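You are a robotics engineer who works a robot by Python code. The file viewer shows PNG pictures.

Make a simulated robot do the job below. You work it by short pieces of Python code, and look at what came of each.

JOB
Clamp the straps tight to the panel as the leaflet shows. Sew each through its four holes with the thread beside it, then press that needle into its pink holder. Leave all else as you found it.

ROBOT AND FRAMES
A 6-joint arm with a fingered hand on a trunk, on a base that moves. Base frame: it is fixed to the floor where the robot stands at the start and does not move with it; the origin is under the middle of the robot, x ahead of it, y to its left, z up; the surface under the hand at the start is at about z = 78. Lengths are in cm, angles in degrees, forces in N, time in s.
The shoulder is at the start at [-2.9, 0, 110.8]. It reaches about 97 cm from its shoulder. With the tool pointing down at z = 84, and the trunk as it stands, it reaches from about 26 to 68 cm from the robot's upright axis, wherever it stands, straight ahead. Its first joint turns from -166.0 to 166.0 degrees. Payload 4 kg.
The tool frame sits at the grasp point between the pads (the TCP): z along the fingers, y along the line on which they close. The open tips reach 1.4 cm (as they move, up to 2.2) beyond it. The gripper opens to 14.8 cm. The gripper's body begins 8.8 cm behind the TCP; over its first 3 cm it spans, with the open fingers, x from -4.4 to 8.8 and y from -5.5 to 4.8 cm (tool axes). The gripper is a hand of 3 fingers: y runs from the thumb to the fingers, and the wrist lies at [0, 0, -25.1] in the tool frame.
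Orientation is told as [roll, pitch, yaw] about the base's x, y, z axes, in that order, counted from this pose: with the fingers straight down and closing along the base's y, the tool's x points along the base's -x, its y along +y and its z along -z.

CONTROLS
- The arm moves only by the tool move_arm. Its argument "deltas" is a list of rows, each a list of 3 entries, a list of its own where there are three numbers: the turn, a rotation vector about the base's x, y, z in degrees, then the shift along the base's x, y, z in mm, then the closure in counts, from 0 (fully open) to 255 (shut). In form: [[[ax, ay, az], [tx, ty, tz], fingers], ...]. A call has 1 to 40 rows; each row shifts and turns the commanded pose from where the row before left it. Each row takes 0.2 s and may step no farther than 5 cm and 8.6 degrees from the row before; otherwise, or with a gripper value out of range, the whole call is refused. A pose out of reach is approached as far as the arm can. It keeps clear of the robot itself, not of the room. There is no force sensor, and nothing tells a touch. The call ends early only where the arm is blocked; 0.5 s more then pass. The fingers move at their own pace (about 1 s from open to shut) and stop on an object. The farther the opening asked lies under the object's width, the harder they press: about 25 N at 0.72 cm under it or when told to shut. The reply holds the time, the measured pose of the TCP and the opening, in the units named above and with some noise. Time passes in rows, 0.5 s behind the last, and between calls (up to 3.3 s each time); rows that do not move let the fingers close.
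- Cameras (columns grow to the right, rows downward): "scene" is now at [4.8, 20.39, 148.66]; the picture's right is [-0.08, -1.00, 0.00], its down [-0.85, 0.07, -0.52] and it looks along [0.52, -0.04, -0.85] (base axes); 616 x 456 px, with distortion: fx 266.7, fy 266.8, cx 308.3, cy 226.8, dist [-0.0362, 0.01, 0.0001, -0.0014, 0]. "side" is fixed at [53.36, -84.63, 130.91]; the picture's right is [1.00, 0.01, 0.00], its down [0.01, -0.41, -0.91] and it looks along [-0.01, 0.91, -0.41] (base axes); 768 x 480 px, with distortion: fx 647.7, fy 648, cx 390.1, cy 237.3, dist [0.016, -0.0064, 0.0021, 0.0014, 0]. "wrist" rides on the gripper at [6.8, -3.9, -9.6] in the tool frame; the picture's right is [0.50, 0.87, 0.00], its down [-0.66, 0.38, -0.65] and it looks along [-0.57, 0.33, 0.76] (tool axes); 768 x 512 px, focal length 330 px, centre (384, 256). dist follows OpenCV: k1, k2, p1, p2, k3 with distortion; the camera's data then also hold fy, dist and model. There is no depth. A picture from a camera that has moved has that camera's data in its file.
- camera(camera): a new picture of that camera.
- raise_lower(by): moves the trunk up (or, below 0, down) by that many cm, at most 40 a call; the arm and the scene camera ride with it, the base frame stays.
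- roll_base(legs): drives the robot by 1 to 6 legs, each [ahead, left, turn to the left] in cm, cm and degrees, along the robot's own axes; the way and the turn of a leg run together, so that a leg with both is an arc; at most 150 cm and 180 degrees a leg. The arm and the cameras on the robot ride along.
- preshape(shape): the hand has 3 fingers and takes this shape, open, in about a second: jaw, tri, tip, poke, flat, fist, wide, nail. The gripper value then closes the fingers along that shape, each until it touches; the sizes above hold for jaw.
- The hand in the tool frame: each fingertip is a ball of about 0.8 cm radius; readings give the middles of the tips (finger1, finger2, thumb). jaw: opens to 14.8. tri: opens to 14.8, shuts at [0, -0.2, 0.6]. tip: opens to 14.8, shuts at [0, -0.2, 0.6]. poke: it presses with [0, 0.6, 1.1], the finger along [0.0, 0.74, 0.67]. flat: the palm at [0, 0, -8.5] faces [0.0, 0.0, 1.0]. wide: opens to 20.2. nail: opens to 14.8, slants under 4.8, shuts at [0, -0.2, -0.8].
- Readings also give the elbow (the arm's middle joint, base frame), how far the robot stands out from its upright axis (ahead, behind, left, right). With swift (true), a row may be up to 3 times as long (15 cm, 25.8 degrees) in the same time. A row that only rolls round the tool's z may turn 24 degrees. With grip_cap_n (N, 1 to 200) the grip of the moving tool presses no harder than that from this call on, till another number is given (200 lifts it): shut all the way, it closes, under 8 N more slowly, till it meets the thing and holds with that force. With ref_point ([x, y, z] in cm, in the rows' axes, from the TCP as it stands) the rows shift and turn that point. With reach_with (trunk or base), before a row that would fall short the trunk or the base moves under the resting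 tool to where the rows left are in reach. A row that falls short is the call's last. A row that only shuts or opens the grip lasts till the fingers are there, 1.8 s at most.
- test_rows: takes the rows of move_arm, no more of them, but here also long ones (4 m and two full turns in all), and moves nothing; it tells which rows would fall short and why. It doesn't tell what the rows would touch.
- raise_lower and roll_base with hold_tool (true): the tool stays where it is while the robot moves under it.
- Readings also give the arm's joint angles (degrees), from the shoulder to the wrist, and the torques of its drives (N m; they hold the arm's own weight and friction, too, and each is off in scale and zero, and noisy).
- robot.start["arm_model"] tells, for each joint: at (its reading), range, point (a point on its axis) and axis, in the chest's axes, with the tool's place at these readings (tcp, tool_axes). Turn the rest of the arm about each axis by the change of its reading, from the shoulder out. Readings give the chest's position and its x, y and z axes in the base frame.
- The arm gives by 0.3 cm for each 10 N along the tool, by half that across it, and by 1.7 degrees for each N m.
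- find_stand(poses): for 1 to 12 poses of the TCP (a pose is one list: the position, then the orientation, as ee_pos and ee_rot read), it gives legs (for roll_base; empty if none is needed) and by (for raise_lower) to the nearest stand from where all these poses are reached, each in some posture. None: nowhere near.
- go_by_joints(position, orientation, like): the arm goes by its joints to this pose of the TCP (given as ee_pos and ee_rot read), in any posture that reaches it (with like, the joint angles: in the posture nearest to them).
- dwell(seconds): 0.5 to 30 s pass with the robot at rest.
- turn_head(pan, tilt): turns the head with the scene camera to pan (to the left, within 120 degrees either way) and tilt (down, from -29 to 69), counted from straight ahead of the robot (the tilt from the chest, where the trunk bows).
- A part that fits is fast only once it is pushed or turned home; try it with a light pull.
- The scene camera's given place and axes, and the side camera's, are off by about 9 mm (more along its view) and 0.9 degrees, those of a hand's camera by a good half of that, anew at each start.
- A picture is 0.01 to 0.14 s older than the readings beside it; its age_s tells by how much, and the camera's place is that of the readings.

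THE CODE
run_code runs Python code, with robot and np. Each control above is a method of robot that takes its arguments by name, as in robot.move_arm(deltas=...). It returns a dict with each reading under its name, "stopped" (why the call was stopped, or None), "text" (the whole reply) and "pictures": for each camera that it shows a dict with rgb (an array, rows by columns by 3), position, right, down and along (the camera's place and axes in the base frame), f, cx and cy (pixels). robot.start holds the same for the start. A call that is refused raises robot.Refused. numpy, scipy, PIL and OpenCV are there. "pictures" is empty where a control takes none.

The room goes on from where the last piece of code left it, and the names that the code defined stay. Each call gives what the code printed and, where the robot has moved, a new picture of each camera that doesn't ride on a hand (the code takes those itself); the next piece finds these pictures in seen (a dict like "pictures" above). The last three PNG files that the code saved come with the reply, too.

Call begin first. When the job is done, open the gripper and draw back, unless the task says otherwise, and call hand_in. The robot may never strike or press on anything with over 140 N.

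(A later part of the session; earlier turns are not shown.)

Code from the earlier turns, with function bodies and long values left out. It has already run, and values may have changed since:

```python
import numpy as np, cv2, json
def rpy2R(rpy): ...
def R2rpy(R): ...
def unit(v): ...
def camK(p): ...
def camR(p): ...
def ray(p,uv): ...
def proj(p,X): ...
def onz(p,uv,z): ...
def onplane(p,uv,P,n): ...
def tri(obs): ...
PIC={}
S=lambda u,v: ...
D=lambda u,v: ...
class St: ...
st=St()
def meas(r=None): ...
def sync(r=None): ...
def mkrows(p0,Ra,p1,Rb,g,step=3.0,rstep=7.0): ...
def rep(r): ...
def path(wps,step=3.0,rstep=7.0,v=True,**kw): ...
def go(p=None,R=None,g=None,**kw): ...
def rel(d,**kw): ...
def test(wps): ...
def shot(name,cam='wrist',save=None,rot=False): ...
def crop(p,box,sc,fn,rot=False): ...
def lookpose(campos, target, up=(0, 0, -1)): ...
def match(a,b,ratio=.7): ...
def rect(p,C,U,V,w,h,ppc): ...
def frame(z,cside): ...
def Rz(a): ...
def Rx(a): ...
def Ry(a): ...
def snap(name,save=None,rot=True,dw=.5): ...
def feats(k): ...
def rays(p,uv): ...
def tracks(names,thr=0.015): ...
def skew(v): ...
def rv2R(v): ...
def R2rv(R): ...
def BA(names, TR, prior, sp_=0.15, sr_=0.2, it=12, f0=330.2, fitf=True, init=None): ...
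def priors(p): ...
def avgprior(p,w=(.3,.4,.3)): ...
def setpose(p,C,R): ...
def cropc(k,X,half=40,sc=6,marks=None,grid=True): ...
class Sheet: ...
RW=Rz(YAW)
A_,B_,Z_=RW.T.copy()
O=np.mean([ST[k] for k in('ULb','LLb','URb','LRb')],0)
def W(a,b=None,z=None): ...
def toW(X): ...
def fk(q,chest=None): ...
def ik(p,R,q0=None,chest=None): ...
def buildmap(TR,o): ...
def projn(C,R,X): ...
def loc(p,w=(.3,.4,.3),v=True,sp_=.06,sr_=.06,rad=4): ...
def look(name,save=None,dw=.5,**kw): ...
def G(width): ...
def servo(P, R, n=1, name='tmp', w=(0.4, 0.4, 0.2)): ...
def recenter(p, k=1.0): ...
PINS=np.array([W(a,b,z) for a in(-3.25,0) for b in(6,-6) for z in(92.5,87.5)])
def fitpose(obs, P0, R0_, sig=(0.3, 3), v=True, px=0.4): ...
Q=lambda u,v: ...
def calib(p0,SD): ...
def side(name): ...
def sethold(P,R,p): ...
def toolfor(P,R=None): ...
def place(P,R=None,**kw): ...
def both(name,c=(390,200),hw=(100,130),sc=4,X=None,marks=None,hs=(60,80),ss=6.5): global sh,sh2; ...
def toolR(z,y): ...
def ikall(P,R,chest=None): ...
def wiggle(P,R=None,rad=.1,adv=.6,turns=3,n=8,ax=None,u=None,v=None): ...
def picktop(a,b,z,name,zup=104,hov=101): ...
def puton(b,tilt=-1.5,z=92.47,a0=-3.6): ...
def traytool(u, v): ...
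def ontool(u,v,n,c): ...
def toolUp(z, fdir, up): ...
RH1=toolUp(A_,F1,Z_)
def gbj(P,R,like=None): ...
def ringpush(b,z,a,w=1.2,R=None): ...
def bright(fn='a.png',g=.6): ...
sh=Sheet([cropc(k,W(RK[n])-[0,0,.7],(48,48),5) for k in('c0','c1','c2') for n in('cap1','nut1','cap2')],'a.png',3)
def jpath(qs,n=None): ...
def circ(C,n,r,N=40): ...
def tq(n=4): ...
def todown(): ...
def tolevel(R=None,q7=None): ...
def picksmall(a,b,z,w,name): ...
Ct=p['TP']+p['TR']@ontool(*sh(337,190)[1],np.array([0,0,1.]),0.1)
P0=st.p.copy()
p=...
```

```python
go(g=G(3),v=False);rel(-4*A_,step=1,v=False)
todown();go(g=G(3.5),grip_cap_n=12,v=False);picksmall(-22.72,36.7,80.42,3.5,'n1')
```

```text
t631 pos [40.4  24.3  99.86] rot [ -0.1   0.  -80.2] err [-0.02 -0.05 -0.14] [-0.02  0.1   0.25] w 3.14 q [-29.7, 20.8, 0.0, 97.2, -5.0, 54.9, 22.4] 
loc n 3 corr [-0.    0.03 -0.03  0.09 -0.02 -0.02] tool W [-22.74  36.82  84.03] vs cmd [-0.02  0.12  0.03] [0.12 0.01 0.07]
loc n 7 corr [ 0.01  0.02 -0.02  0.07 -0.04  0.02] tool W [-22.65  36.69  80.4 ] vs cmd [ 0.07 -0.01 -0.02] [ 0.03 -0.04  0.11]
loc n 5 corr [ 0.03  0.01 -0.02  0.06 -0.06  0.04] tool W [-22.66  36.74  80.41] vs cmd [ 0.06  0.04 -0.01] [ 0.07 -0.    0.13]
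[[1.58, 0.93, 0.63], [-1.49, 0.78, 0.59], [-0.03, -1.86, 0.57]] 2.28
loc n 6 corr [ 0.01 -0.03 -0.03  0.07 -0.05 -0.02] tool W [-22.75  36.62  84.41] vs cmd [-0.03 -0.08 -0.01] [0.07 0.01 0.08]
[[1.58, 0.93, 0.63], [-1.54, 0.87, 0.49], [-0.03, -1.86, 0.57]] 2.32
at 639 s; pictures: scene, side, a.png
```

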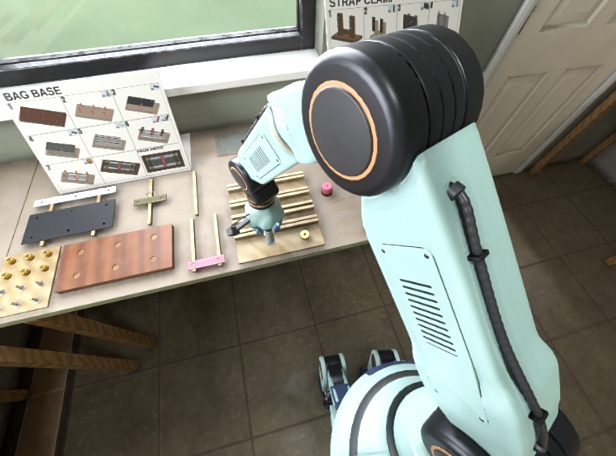

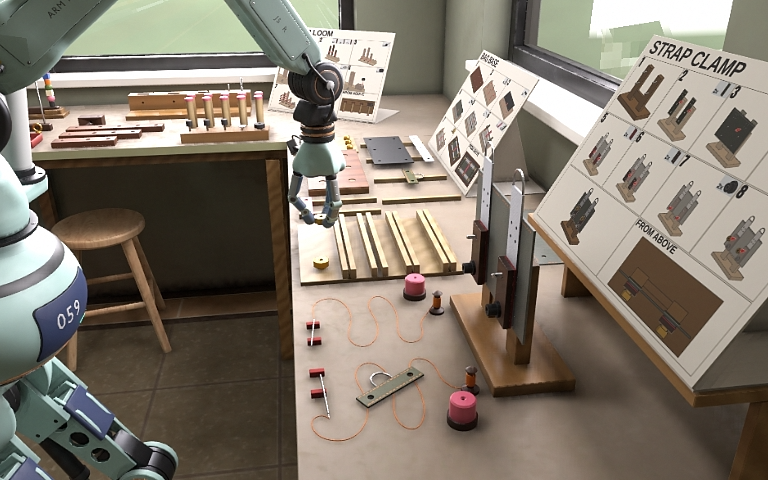

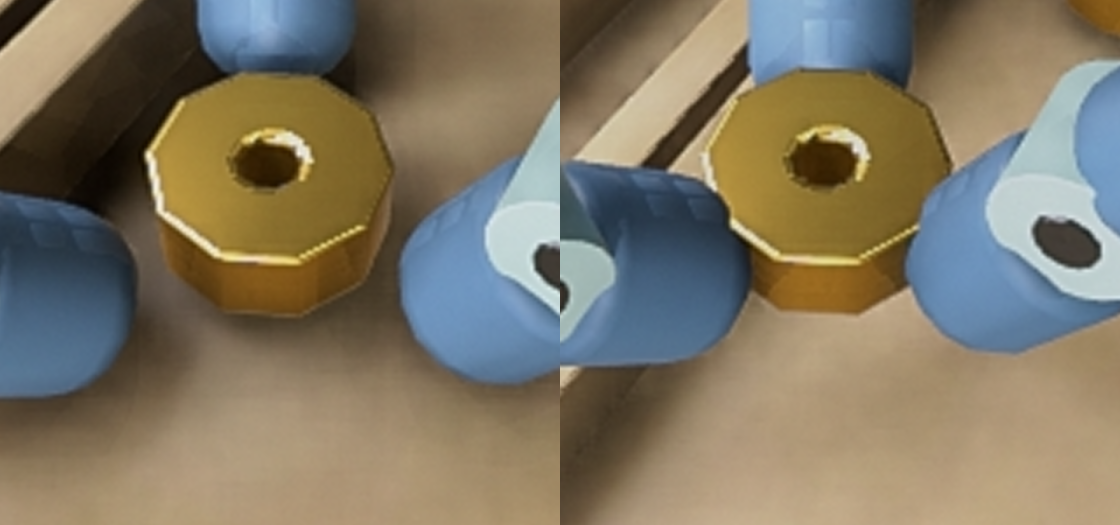

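```python
go(W(-22.6,36,92),v=False);tolevel()
def RA(deg): return rv2R(A_*np.radians(deg))
path([(W(-14,10,97),RH1),(W(-10,-6,93),None)],v=False)
print(st.last['joint angles'])
path([(None,RA(-t)@RH1) for t in range(20,221,20)],rstep=21)
go(W(-5.8,-6,92.5),step=1);p=both('n7',c=(385,215),hw=(70,70),sc=5,marks=PINS,X=W(-4,-6,92.5),hs=(30,60),ss=11);bright();print(st.last['fingertips'])
```

```text
t645 pos [47.6  31.08 95.89] rot [ 34.7  12.4 -72.4] err [ 2.88  8.88 -6.14] [-53.61  34.78  40.86] w 2.37 q [-30.0, 22.8, 0.0, 112.5, -18.7, 1.0, 33.2] 
[12.4, 42.2, 0.0, 91.2, -110.2, -29.8, 94.1]
Traceback (most recent call last):
  File "code89", line 6, in <module>
    path([(None,RA(-t)@RH1) for t in range(20,221,20)],rstep=21)
    ~~~~^^^^^^^^^^^^^^^^^^^^^^^^^^^^^^^^^^^^^^^^^^^^^^^^^^^^^^^^
  File "code3", line 26, in path
    r=robot.move_arm(deltas=rows[i:i+40],**kw); st.last=r
Refused: row 1 steps farther than a row can; nothing moved
at 648 s; pictures: scene, side
```

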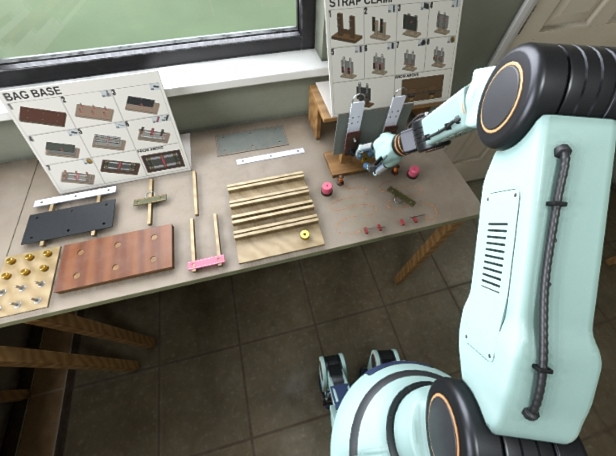

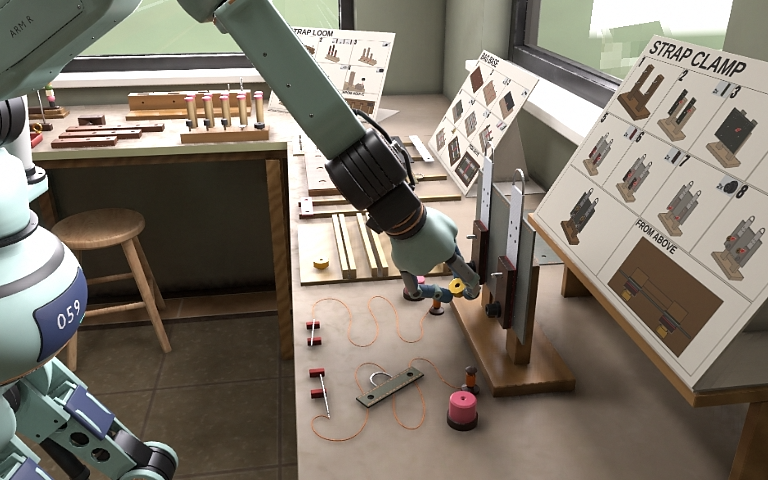

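```python
print(st.last['text'])
def path(wps,step=3.0,rstep=7.0,v=True,tol=1.3,**kw):
    rows=[];ends=[];p,R,g=st.p,st.R,st.g
    for w in wps:
        p1=p if w[0] is None else np.array(w[0],float); R1=R if len(w)<2 or w[1] is None else w[1]
        if len(w)>2 and w[2] is not None: g=w[2]
        rr=mkrows(p,R,p1,R1,g,step,rstep);rv=R2rv(R1@R.T)
        for i in range(len(rr)): t=(i+1)/len(rr);ends.append((p+(p1-p)*t,rv2R(rv*t)@R,g))
        rows+=rr; p,R=p1,R1
    for i in range(0,len(rows),40):
        r=robot.move_arm(deltas=rows[i:i+40],**kw); st.last=r
        st.p,st.R,st.g=ends[min(i+40,len(rows))-1];mp,mR=meas(r)
        extra=[l for l in r['text'].split('\n') if l.split(':')[0] not in r and l.strip()]
        if r['stopped'] or np.linalg.norm(mp-st.p)>tol or np.degrees(np.linalg.norm(R2rv(mR@st.R.T)))>3 or 'short' in r['text']:
            rep(r); print(r['text']); sync(); raise RuntimeError('stopped/short '+str(r['stopped']))
        if extra: print('NOTE',extra)
    if v: rep(r)
    return r
sync();print(toW(st.p),toW(O+st.R[:,2]));p=look('x','w.png',w=(.5,.5,0));side('x1');Sheet([cropc('x1',W(-4,-1,92),(70,70),5)],'b.png')
```

```text
t: 648.5
ee_pos: [61.79, -3.28, 86.91]
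ee_rot: [34.8, 12.6, -72.3]
grip_width: 2.27
shape: jaw
fingertips: [[1.54, 1.01, 0.56], [-1.61, 0.88, 0.66], [0.03, -1.73, 0.56]]
joint angles: [12.4, 42.2, 0.0, 91.2, -110.2, -29.8, 94.1]
joint torques: [0.28, -18.19, 0.54, -8.04, 0.06, -0.19, -0.09]
elbow: [25.64, -6.16, 131.91]
joints allow a turn about the tool's z of: [80.0, -260.0]
trunk travel left (down, up): [-25.9, 5.8]
robot x, y, heading: [-2.21, -0.09, -0.0]
stands out: [67.1, 28.8, 34.0, 26.0]
chest position: [-7.84, 0.03, 111.16]
chest axes: [[0.9891, -0.0015, -0.1474], [0.0015, 1.0, -0.0001], [0.1474, -0.0001, 0.9891]]
head pan, tilt: [-4.6, 58.6]
[-5.51  2.21 86.91] [ 0.54  0.26 -0.8 ]
loc n 0 corr [0. 0. 0. 0. 0. 0.] tool W [-5.5   2.27 86.91] vs cmd [ 0.01  0.06 -0.  ] [-0.08 -0.04 -0.02]
at 649 s; pictures: scene, side, w.png, b.png
```

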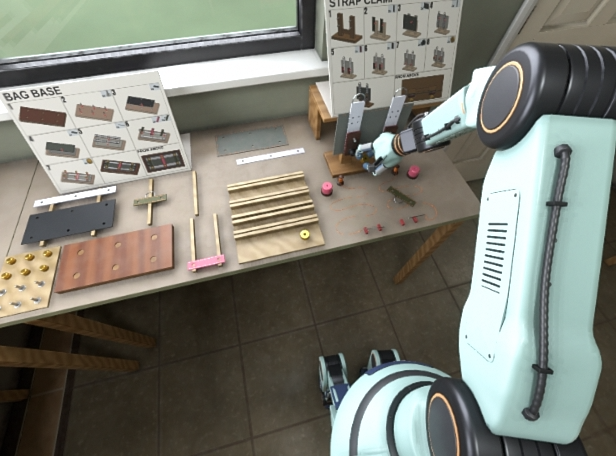

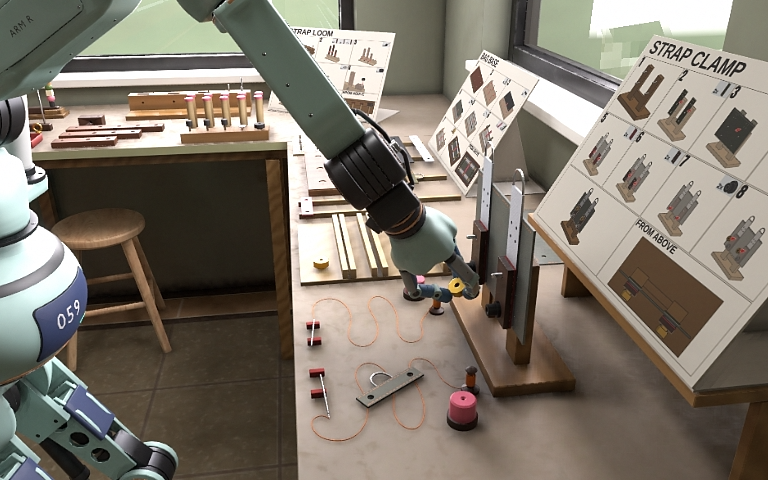

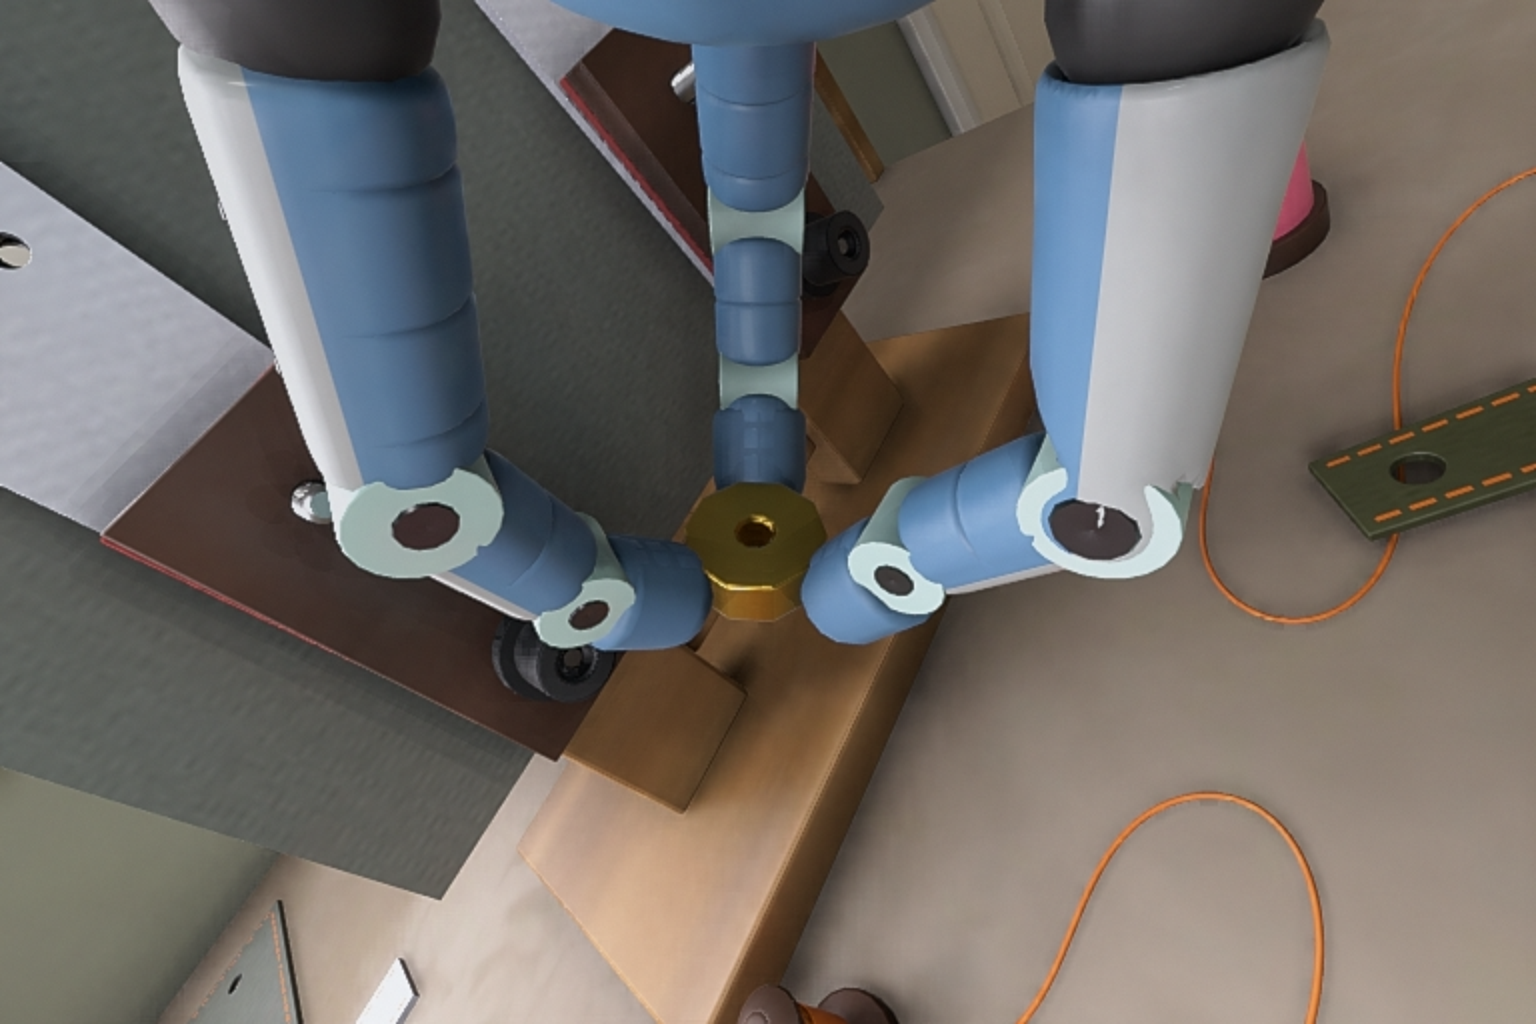

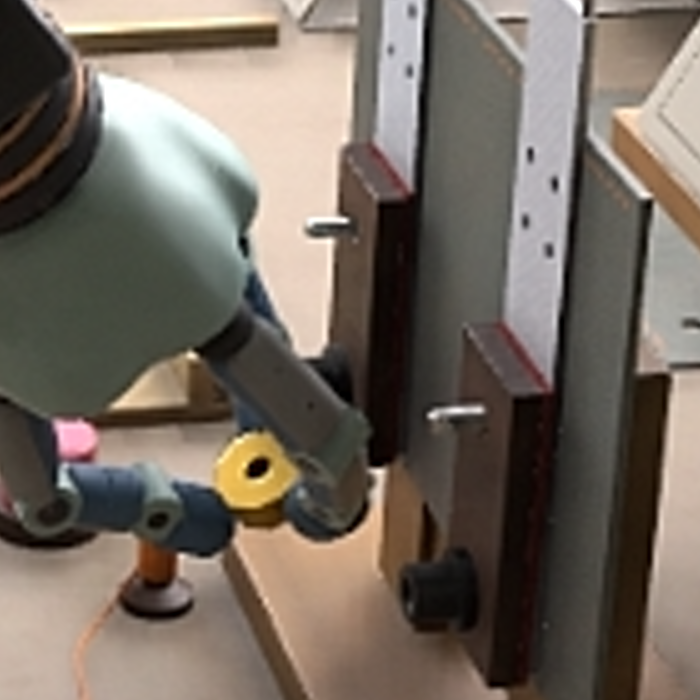

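```python
go(st.p-4*A_,step=1);go(W(-13,-2,95))
qh=[q for q in ikall(W(-13,-6,94),RH1) if q[5]<0][0];w=jpath([qh]);print(qh,np.array([toW(a) for a,b in w[::3]]));t=test(w);print(t)
assert 'every row' in t
path(w,rstep=8.5);go(W(-12,-6,93),RH1);p=look('x');recenter(p,.8)
def roll(deg,C=None,ax=None,adv=0,per=8,v=True,**kw):
    ax=A_ if ax is None else ax;C=st.p.copy() if C is None else C;n=int(np.ceil(abs(deg)/per));p0,Ra=st.p.copy(),st.R.copy()
    w=[]
    for i in range(1,n+1):
        Q=rv2R(ax*np.radians(deg*i/n));w.append((C+Q@(p0-C)+ax*adv*i/n,Q@Ra))
    return path(w,rstep=per+.5,v=v,**kw)
roll(-160-st.last['joint angles'][6]+4)
go(W(-5.8,-6,92.5),step=1);p=both('n7',c=(385,215),hw=(70,70),sc=5,marks=PINS,X=W(-4,-6,92.5),hs=(30,60),ss=11);bright();print(st.last['fingertips'])
```

```text
t650 pos [57.93 -4.05 86.85] rot [ 34.9  12.5 -72.3] err [ 0.08 -0.11 -0.06] [-0.07 -0.12 -0.02] w 2.26 q [13.9, 38.4, 0.0, 100.2, -101.7, -29.3, 83.1] 
t651 pos [54.85 -8.75 95.02] rot [ 34.9  12.5 -72.3] err [-0.25 -0.08  0.02] [-0.07 -0.12 -0.02] w 2.27 q [20.5, 28.1, 0.0, 103.2, -114.9, -36.0, 93.2] 
[ 23.78  48.77   0.   119.33 -33.13 -88.42  65.11] [[-13.19  -0.27  94.18]
 [-12.92   3.54  93.23]
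 [-11.84   4.55  93.63]
 [-10.94   2.5   94.25]
 [-11.34  -2.05  94.37]]
every row is in reach
fingertips at the last pose, as now bent (base frame): [[56.4, -12.5, 95.8], [56.7, -14.1, 93.1], [56.1, -10.9, 93.0]]
t655 pos [ 55.72 -12.59  94.04] rot [ 89.7  60.  -80.5] err [-0.24 -0.09 -0.02] [-0.11  0.04  0.21] w 2.28 q [23.9, 48.7, 0.0, 119.3, -33.5, -88.2, 65.3] 
t655 pos [ 56.64 -12.56  92.96] rot [ 89.6  60.1 -80.8] err [-0.11 -0.11 -0.04] [ 0.07  0.21 -0.  ] w 2.28 q [23.1, 50.5, 0.0, 117.2, -32.6, -87.8, 65.2] 
loc n 5 corr [ 0.02  0.04 -0.04  0.    0.03  0.03] tool W [-12.11  -6.01  92.95] vs cmd [-0.11 -0.01 -0.05] [0.07 0.19 0.01]
t662 pos [ 56.57 -12.63  92.93] rot [-90.1 -18.6  99.6] err [-0.1  -0.15 -0.03] [-0.25 -0.02 -0.07] w 2.27 q [23.3, 50.9, 0.0, 116.9, -32.8, -88.2, -156.2] 
t664 pos [ 62.99 -11.49  92.47] rot [-90.1 -18.8  99.8] err [ 0.12 -0.07 -0.03] [-0.06  0.02  0.13] w 2.26 q [19.1, 53.5, 0.0, 106.0, -29.2, -80.5, -152.7] 
loc n 4 corr [ 0.03 -0.03 -0.02  0.    0.02 -0.02] tool W [-5.75 -6.11 92.5 ] vs cmd [ 0.05 -0.11  0.  ] [-0.03  0.03  0.02]
[[1.54, 0.93, 0.64], [-1.61, 0.88, 0.66], [-0.01, -1.91, 0.62]]
at 664 s; pictures: scene, side, a.png
```

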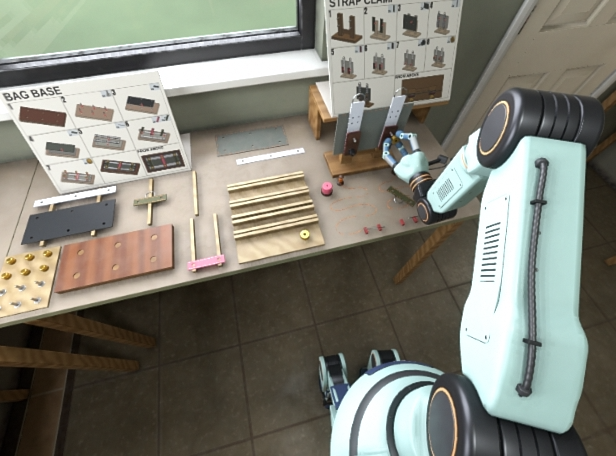

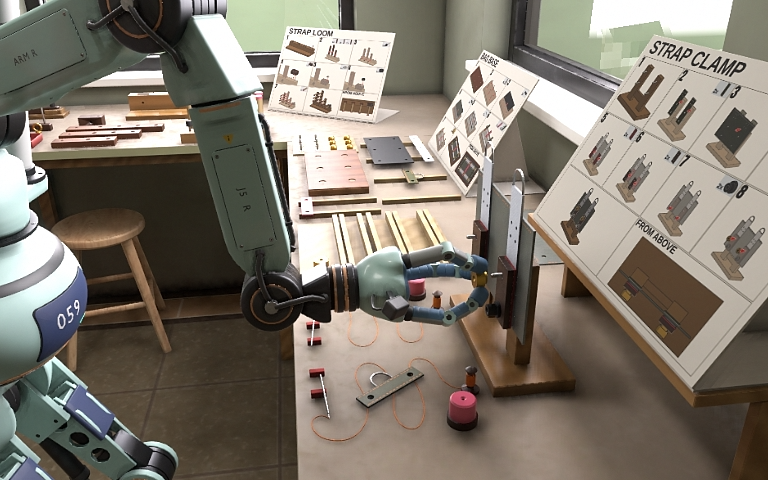

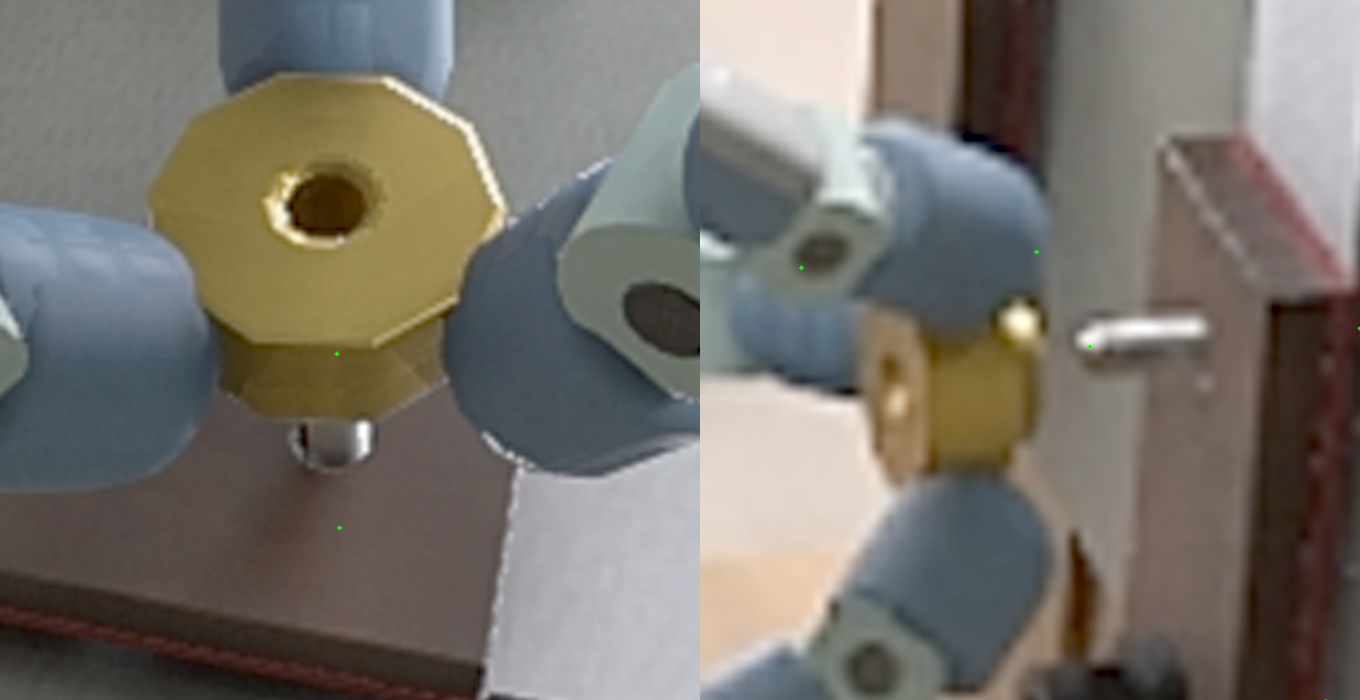

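```python
p=PIC['n7'];Ct=p['TP']+p['TR']@ontool(*sh(326,207)[1],np.array([0,0,1.]),0.12);X,e=tri([sh(326,207),sh(895,385)]);print(toW(Ct),toW(X),e)
print('stud',toW(tri([sh(335,438),sh(1200,333)])[0]),toW(onplane(*sh(335,438),W(-1.9,0,0),A_)))
Ct=(Ct+X)/2;sethold(Ct+1.55*A_,RW,p);print(st.Ph)
place(W(-3.7,-6,92.5),v=False);p=both('n8',c=(385,215),hw=(70,70),sc=4,marks=PINS,X=W(-4,-6,92.5),hs=(30,60),ss=10);bright()
```

```text
[-5.63 -6.24 92.49] [-5.69 -6.34 92.44] [array([ 1.8, -0.9]), array([-0.2, -0.6])]
stud [-1.93 -6.05 92.54] [-1.9  -6.07 92.49]
[ 0.29 -0.06  1.69]
loc n 8 corr [ 0.04 -0.03  0.    0.   -0.01 -0.04] tool W [-5.32 -5.82 92.5 ] vs cmd [ 0.06 -0.12 -0.03] [-0.07  0.05 -0.03]
at 665 s; pictures: scene, side, a.png
```

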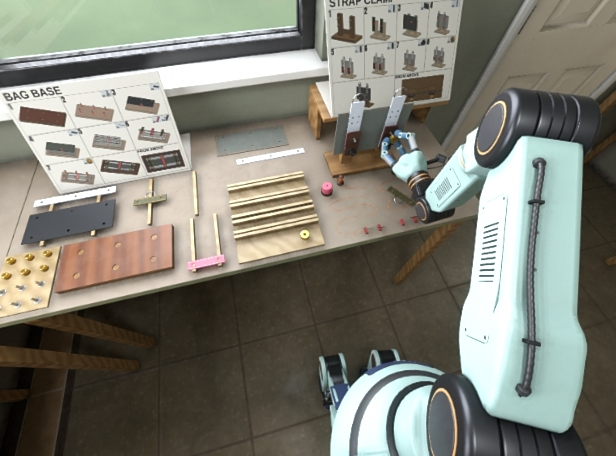

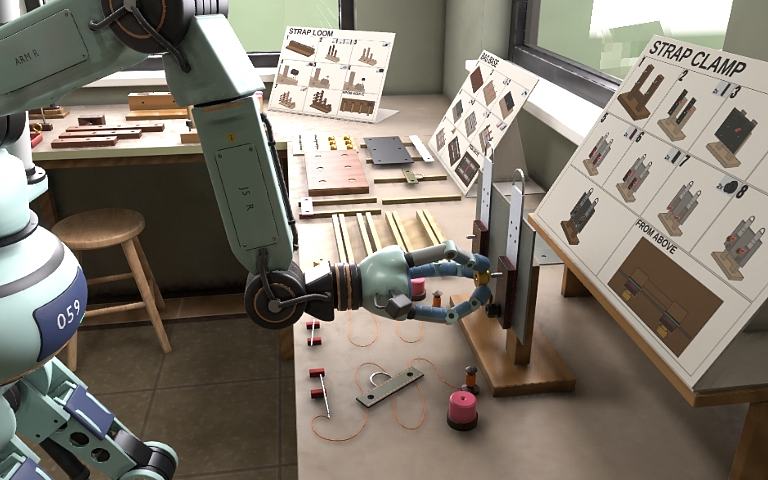

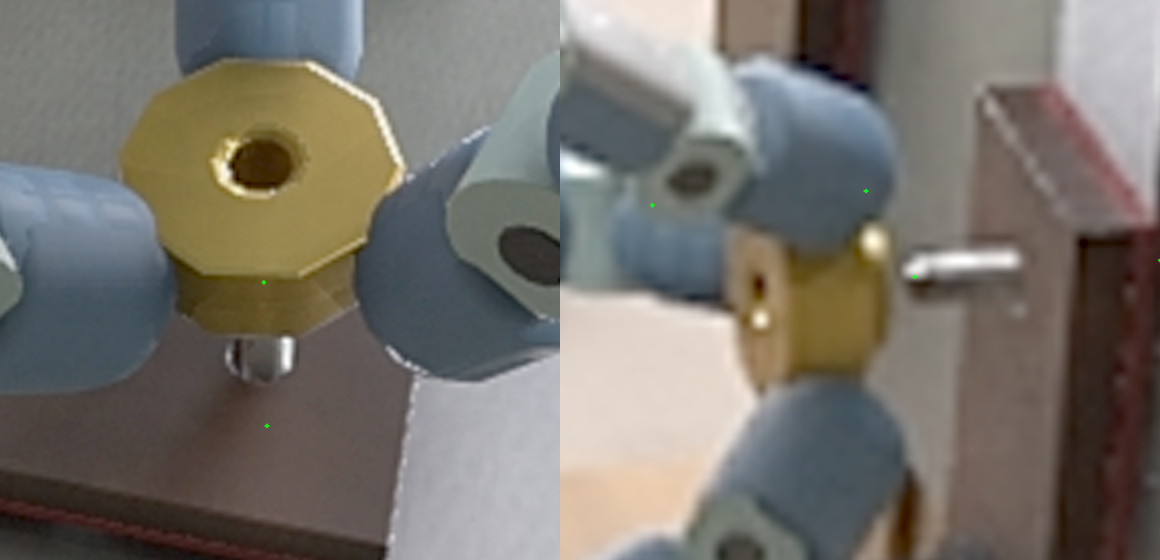

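```python
st.Ph=st.Ph-st.R.T@(.05*B_+.07*Z_)
print(tq(2));place(W(-3.55,-6,92.5),v=False);wiggle(W(-3.55,-6,92.5),rad=.08,adv=.55);p=both('n9',c=(385,215),hw=(70,70),sc=4,marks=PINS,X=W(-4,-6,92.5),hs=(30,60),ss=10);bright();print(tq(2),st.last['fingertips'])
```

```text
[  0.8  -17.73   0.37  -5.07  -0.13  -1.19  -0.16]
t672 pos [ 63.81 -11.    92.49] rot [-90.1 -18.9  99.7] err [-0.1  -0.1  -0.12] [0.04 0.03 0.03] w 2.39 q [18.2, 53.7, 0.0, 104.7, -28.2, -79.4, -152.5] 
loc n 6 corr [ 0.05 -0.07 -0.04 -0.02 -0.01 -0.06] tool W [-4.72 -5.77 92.55] vs cmd [-0.03 -0.11 -0.06] [-0.03 -0.01 -0.04]
[ -0.86 -18.2    0.4   -5.72  -0.48  -1.26  -0.2 ] [[1.53, 0.97, 0.51], [-1.49, 1.02, 0.55], [0.05, -1.82, 0.56]]
at 673 s; pictures: scene, side, a.png
```

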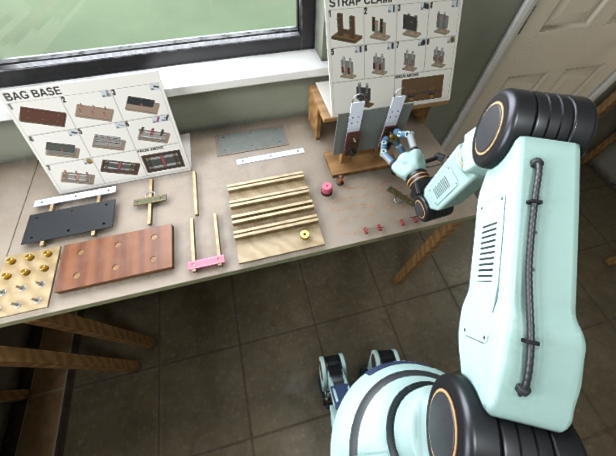

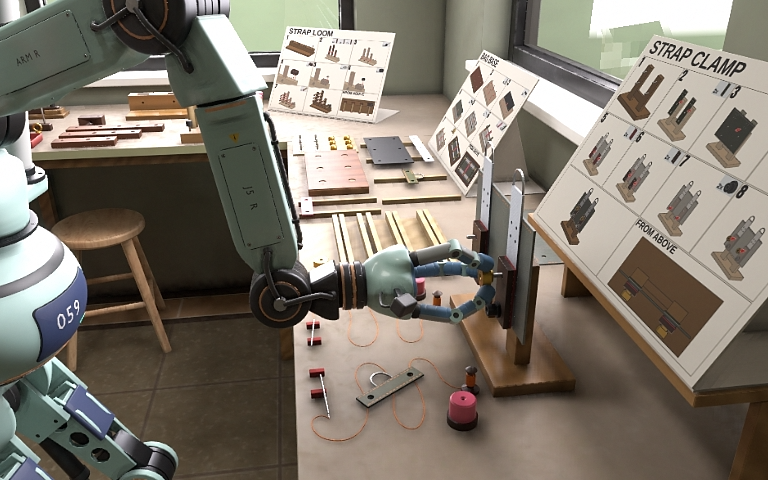

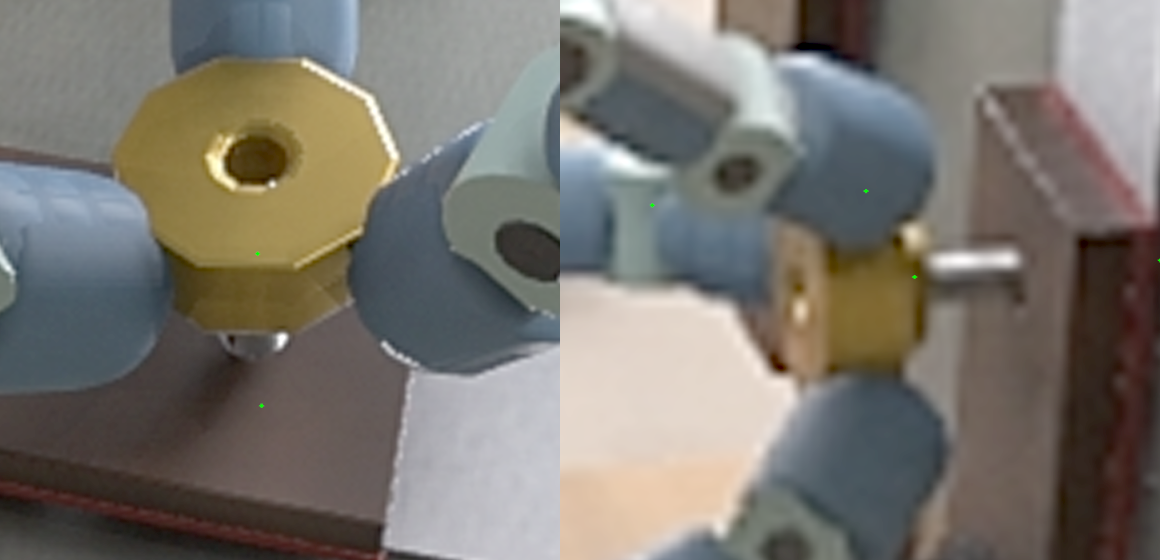

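```python
rel(.12*A_,v=False);p=look('x');print(tq(2))
Cs=st.p+st.R@np.array([.15,0,0]);print(toW(Cs))
for i in range(3):
    roll(105,C=Cs,adv=.04,v=False);p=look('x%d'%i);print(st.last['joint angles'][6],st.last['joint torques'],st.last['fingertips']);side('xs%d'%i)
Sheet([cropc('x%d'%i,(385,215),(60,60),4) for i in range(3)]+[cropc('xs%d'%i,W(-3.5,-6,92.5),(24,24),10) for i in range(3)],'a.png',3);bright()
```

```text
loc n 6 corr [ 0.05 -0.05 -0.04 -0.02  0.02 -0.04] tool W [-4.66 -5.76 92.56] vs cmd [-0.1  -0.11 -0.05] [-0.06 -0.06 -0.1 ]
[ -1.48 -18.26   0.55  -6.16  -0.54  -1.19  -0.14]
[-4.57 -5.8  92.56]
loc n 0 corr [0. 0. 0. 0. 0. 0.] tool W [-4.53 -6.08 92.62] vs cmd [ 0.   -0.2  -0.07] [ 0.07 -0.07 -0.08]
-47.2 [0.58, -18.02, 0.46, -5.51, -0.21, -1.28, -0.15] [[1.58, 0.95, 0.55], [-1.65, 0.87, 0.59], [0.01, -1.82, 0.62]]
loc n 6 corr [-0.    0.02  0.03 -0.02 -0.02  0.01] tool W [-4.49 -5.96 92.42] vs cmd [-0.   -0.07 -0.03] [ 0.04 -0.22  0.03]
57.8 [0.34, -17.77, 0.37, -5.0, -0.21, -1.09, -0.13] [[1.6, 0.95, 0.63], [-1.65, 0.87, 0.59], [-0.01, -1.7, 0.53]]
loc n 7 corr [ 0.04 -0.02 -0.04  0.05  0.03 -0.01] tool W [-4.45 -5.76 92.44] vs cmd [-0.   -0.09 -0.05] [ 0.15  0.03 -0.13]
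162.8 [-1.03, -17.57, 0.66, -4.13, -0.62, -1.07, -0.17] [[1.7, 1.04, 0.54], [-1.47, 0.9, 0.52], [-0.01, -1.7, 0.53]]
at 686 s; pictures: scene, side, a.png
```

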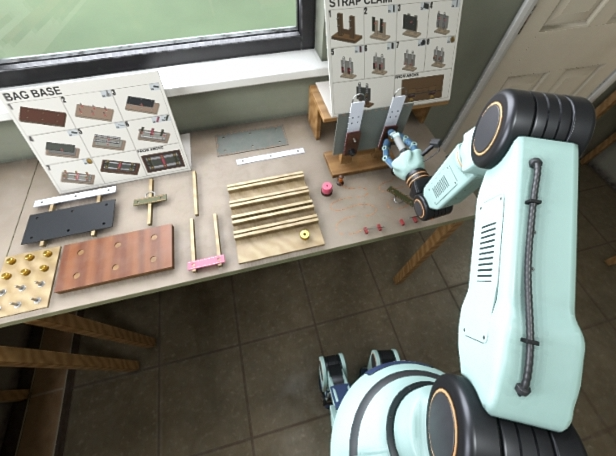

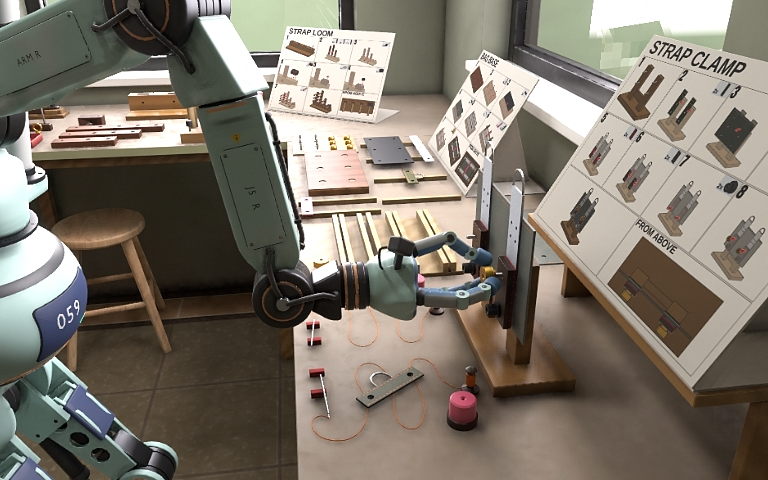

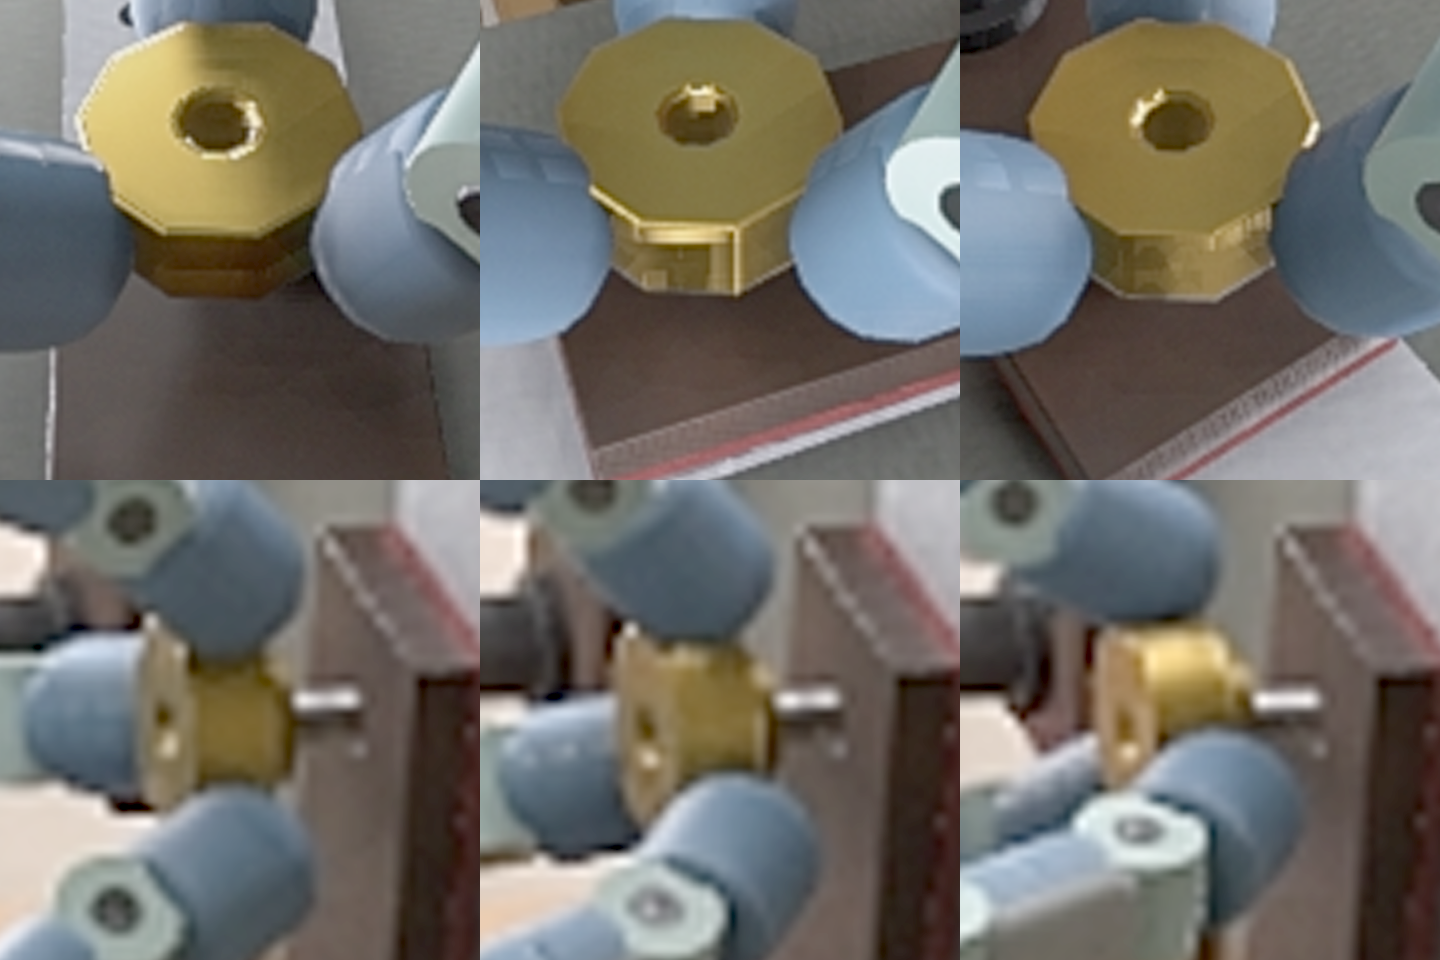

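```python
P0=st.p.copy()+[0,0,.08]
for da in(0,.25,0,-.25,0):
    go(P0+da*A_,step=.1,v=False);p=look('x');print(da,tq(2));d=side('x%g'%da)
Sheet([cropc(k,W(-3.5,-6,92.5),(24,24),10) for k in('x0.25','x-0.25','x0')],'b.png');bright('b.png')
```

```text
loc n 9 corr [ 0.05 -0.07  0.01  0.03 -0.   -0.05] tool W [-4.44 -5.78 92.54] vs cmd [ 0.01 -0.12 -0.03] [ 0.13  0.09 -0.14]
0 [ -1.15 -17.92   0.46  -4.97  -0.62  -1.31  -0.15]
loc n 4 corr [ 0.02 -0.03 -0.01  0.04  0.02  0.01] tool W [-4.21 -5.78 92.52] vs cmd [-0.01 -0.11 -0.06] [ 0.15  0.02 -0.09]
0.25 [ -1.35 -17.29   0.57  -4.92  -0.65  -1.04  -0.15]
loc n 7 corr [-0.01 -0.05 -0.    0.02  0.02  0.03] tool W [-4.44 -5.82 92.48] vs cmd [ 0.   -0.16 -0.09] [ 0.04  0.04 -0.07]
0 [ -0.19 -17.66   0.46  -4.54  -0.47  -1.14  -0.12]
loc n 6 corr [ 0.03 -0.02  0.01  0.03  0.   -0.04] tool W [-4.6  -5.7  92.59] vs cmd [ 0.1  -0.04  0.01] [-0.01  0.04 -0.15]
-0.25 [ -1.3  -17.81   0.52  -4.11  -0.8   -1.49  -0.12]
loc n 7 corr [ 0.   -0.02 -0.03  0.02  0.03  0.03] tool W [-4.4  -5.73 92.52] vs cmd [ 0.05 -0.07 -0.05] [-0.01  0.07 -0.11]
0 [ -1.07 -17.73   0.47  -5.19  -0.59  -1.18  -0.13]
at 699 s; pictures: scene, side, b.png
```

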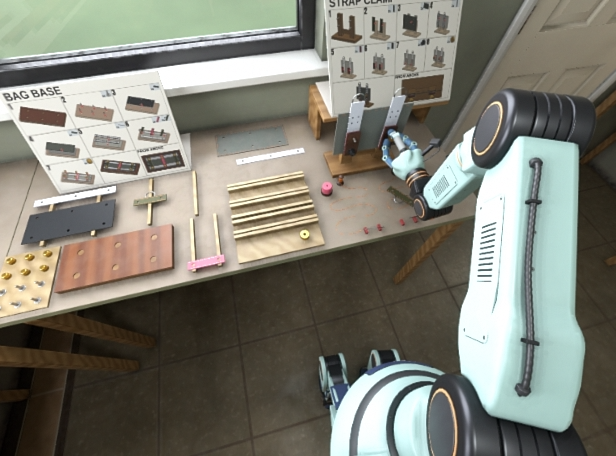

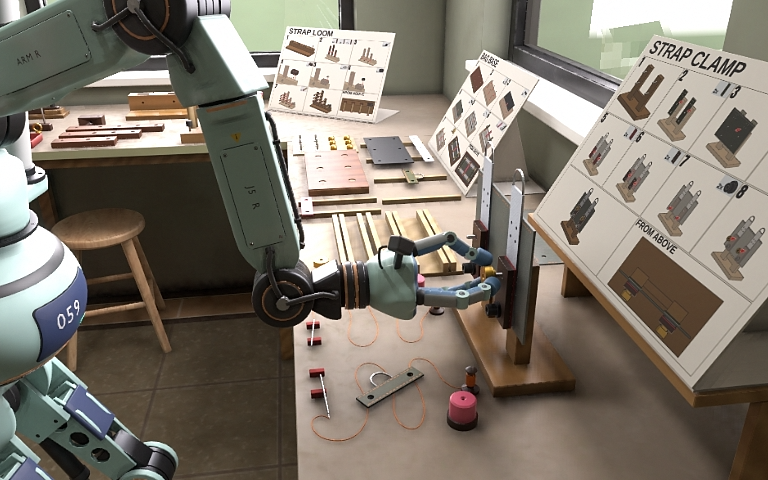

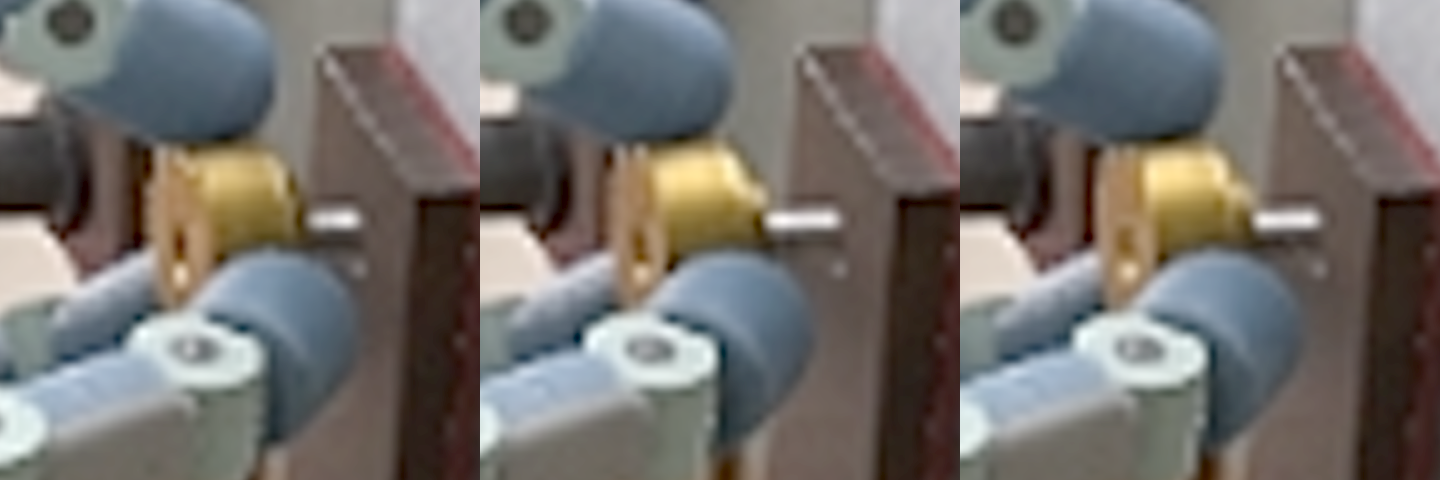

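```python
Cs=st.p+st.R@np.array([.15,0,0])
roll(-322,C=Cs,v=False);P0=st.p.copy()
for da in(.25,.5,.7,.9):
    go(P0+da*A_,step=.08,v=False);p=look('x');t=tq(2);print(da,t);d=side('x%g'%da)
    if t[3]<-6.5: break
Sheet([cropc(d,W(-3.5,-6,92.5),(24,24),10),cropc(p,(385,215),(60,60),4)],'b.png');bright('b.png')
```

```text
loc n 4 corr [ 0.04 -0.03 -0.02  0.01  0.02 -0.03] tool W [-4.25 -5.81 92.58] vs cmd [-0.05 -0.16 -0.09] [ 0.04  0.25 -0.31]
0.25 [ -1.71 -18.54   0.66  -5.83  -0.7   -1.58  -0.16]
loc n 4 corr [ 0.06 -0.05 -0.02  0.02  0.01 -0.04] tool W [-3.98 -5.8  92.63] vs cmd [-0.03 -0.15 -0.04] [ 0.04  0.23 -0.29]
0.5 [ -1.9  -18.57   0.63  -6.06  -0.73  -1.55  -0.14]
loc n 3 corr [ 0.06 -0.04 -0.02  0.01  0.02 -0.03] tool W [-3.7  -5.81 92.61] vs cmd [ 0.05 -0.16 -0.06] [ 0.04  0.24 -0.34]
0.7 [ -3.66 -18.95   0.61  -5.88  -1.14  -1.77  -0.14]
loc n 5 corr [ 0.05 -0.04 -0.03  0.01  0.02 -0.03] tool W [-3.62 -5.84 92.62] vs cmd [-0.07 -0.19 -0.05] [ 0.03  0.3  -0.33]
0.9 [ -3.09 -19.3    0.38  -6.99  -0.85  -1.84  -0.13]
at 719 s; pictures: scene, side, b.png
```

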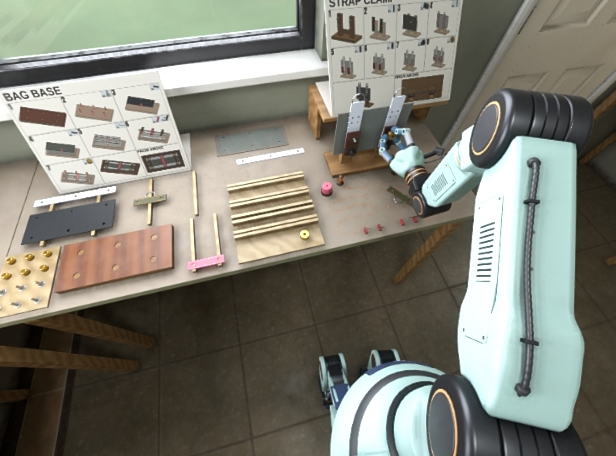

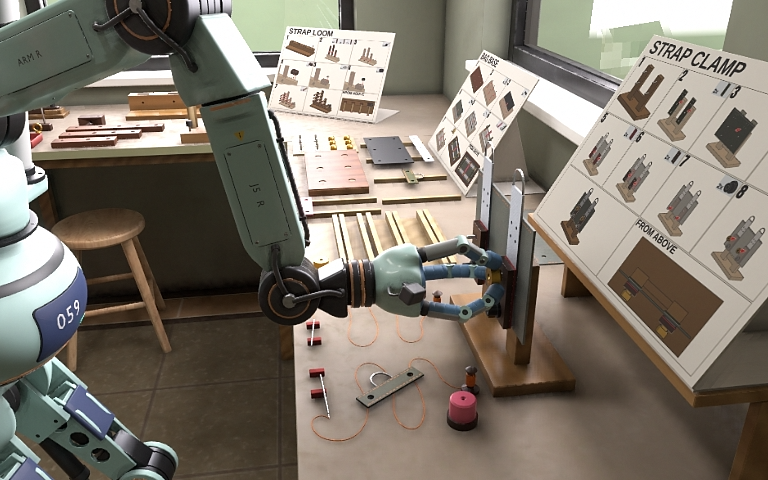

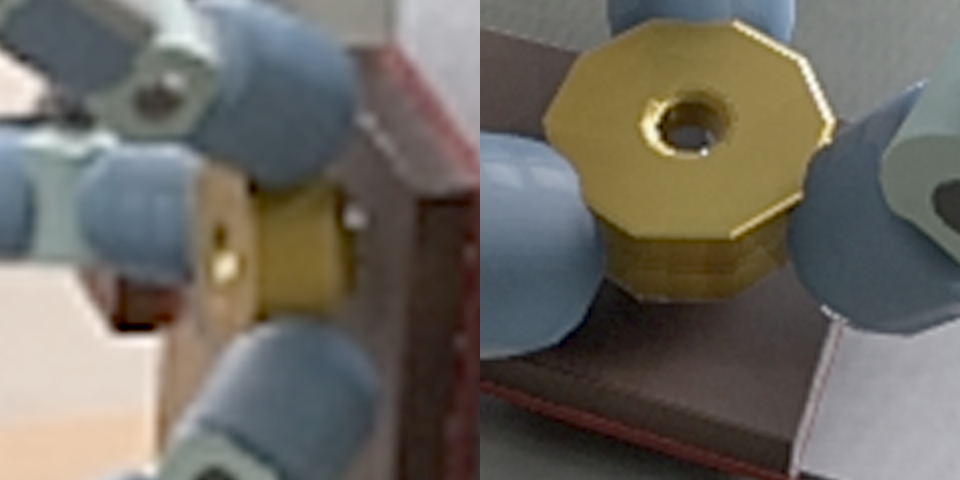

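```python
rel(.08*A_-.09*B_-.04*Z_,v=False);go(g=255,grip_cap_n=20,v=False);print(tq(2))
Cs=st.p+st.R@np.array([.12,0,0]);its=[]
for i in range(8):
    roll(40,C=Cs,v=False);p=look('x%d'%i,v=False);e=np.degrees(R2rv(p['TR']@p['cR'].T))@RW
    print(st.last['joint angles'][6],toW(p['TP']),e,st.last['joint torques'],st.last['fingertips']);its.append(cropc(p,(385,215),(60,60),3))
    if abs(st.last['joint torques'][6]+.15)>.35: break
Sheet(its,'a.png',4);bright()
```

```text
[ -2.28 -19.02   0.54  -6.8   -0.69  -1.46  -0.15]
-119.0 [-3.62 -5.99 92.67] [-0.08  0.09 -0.12] [-2.31, -18.88, 0.62, -7.57, -0.58, -1.49, -0.16] [[1.74, 1.02, 0.51], [-1.41, 0.92, 0.48], [0.05, -1.73, 0.53]]
-78.6 [-3.58 -5.98 92.69] [0.03 0.   0.15] [-1.94, -18.54, 0.7, -6.41, -0.64, -1.44, -0.16] [[1.74, 1.02, 0.51], [-1.5, 0.85, 0.44], [-0.02, -1.82, 0.54]]
-38.6 [-3.57 -6.04 92.75] [ 0.15 -0.02 -0.01] [-3.23, -18.84, 0.22, -6.21, -0.95, -1.55, -0.13] [[1.56, 0.94, 0.47], [-1.48, 0.81, 0.49], [-0.02, -1.82, 0.54]]
1.3 [-3.63 -6.09 92.58] [ 0.04  0.07 -0.1 ] [-2.05, -19.88, 0.55, -7.52, -0.53, -2.03, -0.1] [[1.56, 0.94, 0.47], [-1.48, 0.81, 0.49], [-0.02, -1.82, 0.54]]
41.2 [-3.58 -6.05 92.49] [-0.02  0.08  0.04] [-1.56, -19.82, 0.43, -7.66, -0.56, -1.96, -0.05] [[1.56, 0.94, 0.47], [-1.51, 0.82, 0.56], [-0.02, -1.82, 0.54]]
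81.3 [-3.61 -5.97 92.37] [ 0.1  -0.2  -0.03] [0.05, -20.47, 0.44, -8.21, -0.11, -2.08, -0.07] [[1.62, 1.02, 0.5], [-1.43, 0.88, 0.61], [-0.02, -1.82, 0.54]]
121.4 [-3.59 -5.82 92.4 ] [ 0.28 -0.05 -0.21] [-0.28, -19.14, 0.64, -7.17, -0.25, -1.62, -0.07] [[1.59, 1.06, 0.54], [-1.55, 1.04, 0.43], [0.01, -1.7, 0.53]]
161.1 [-3.51 -5.8  92.55] [ 0.12 -0.23 -0.32] [-2.09, -18.87, 0.49, -6.77, -0.67, -1.47, -0.14] [[1.72, 1.03, 0.48], [-1.38, 0.98, 0.49], [0.01, -1.7, 0.53]]
at 738 s; pictures: scene, side, a.png
```

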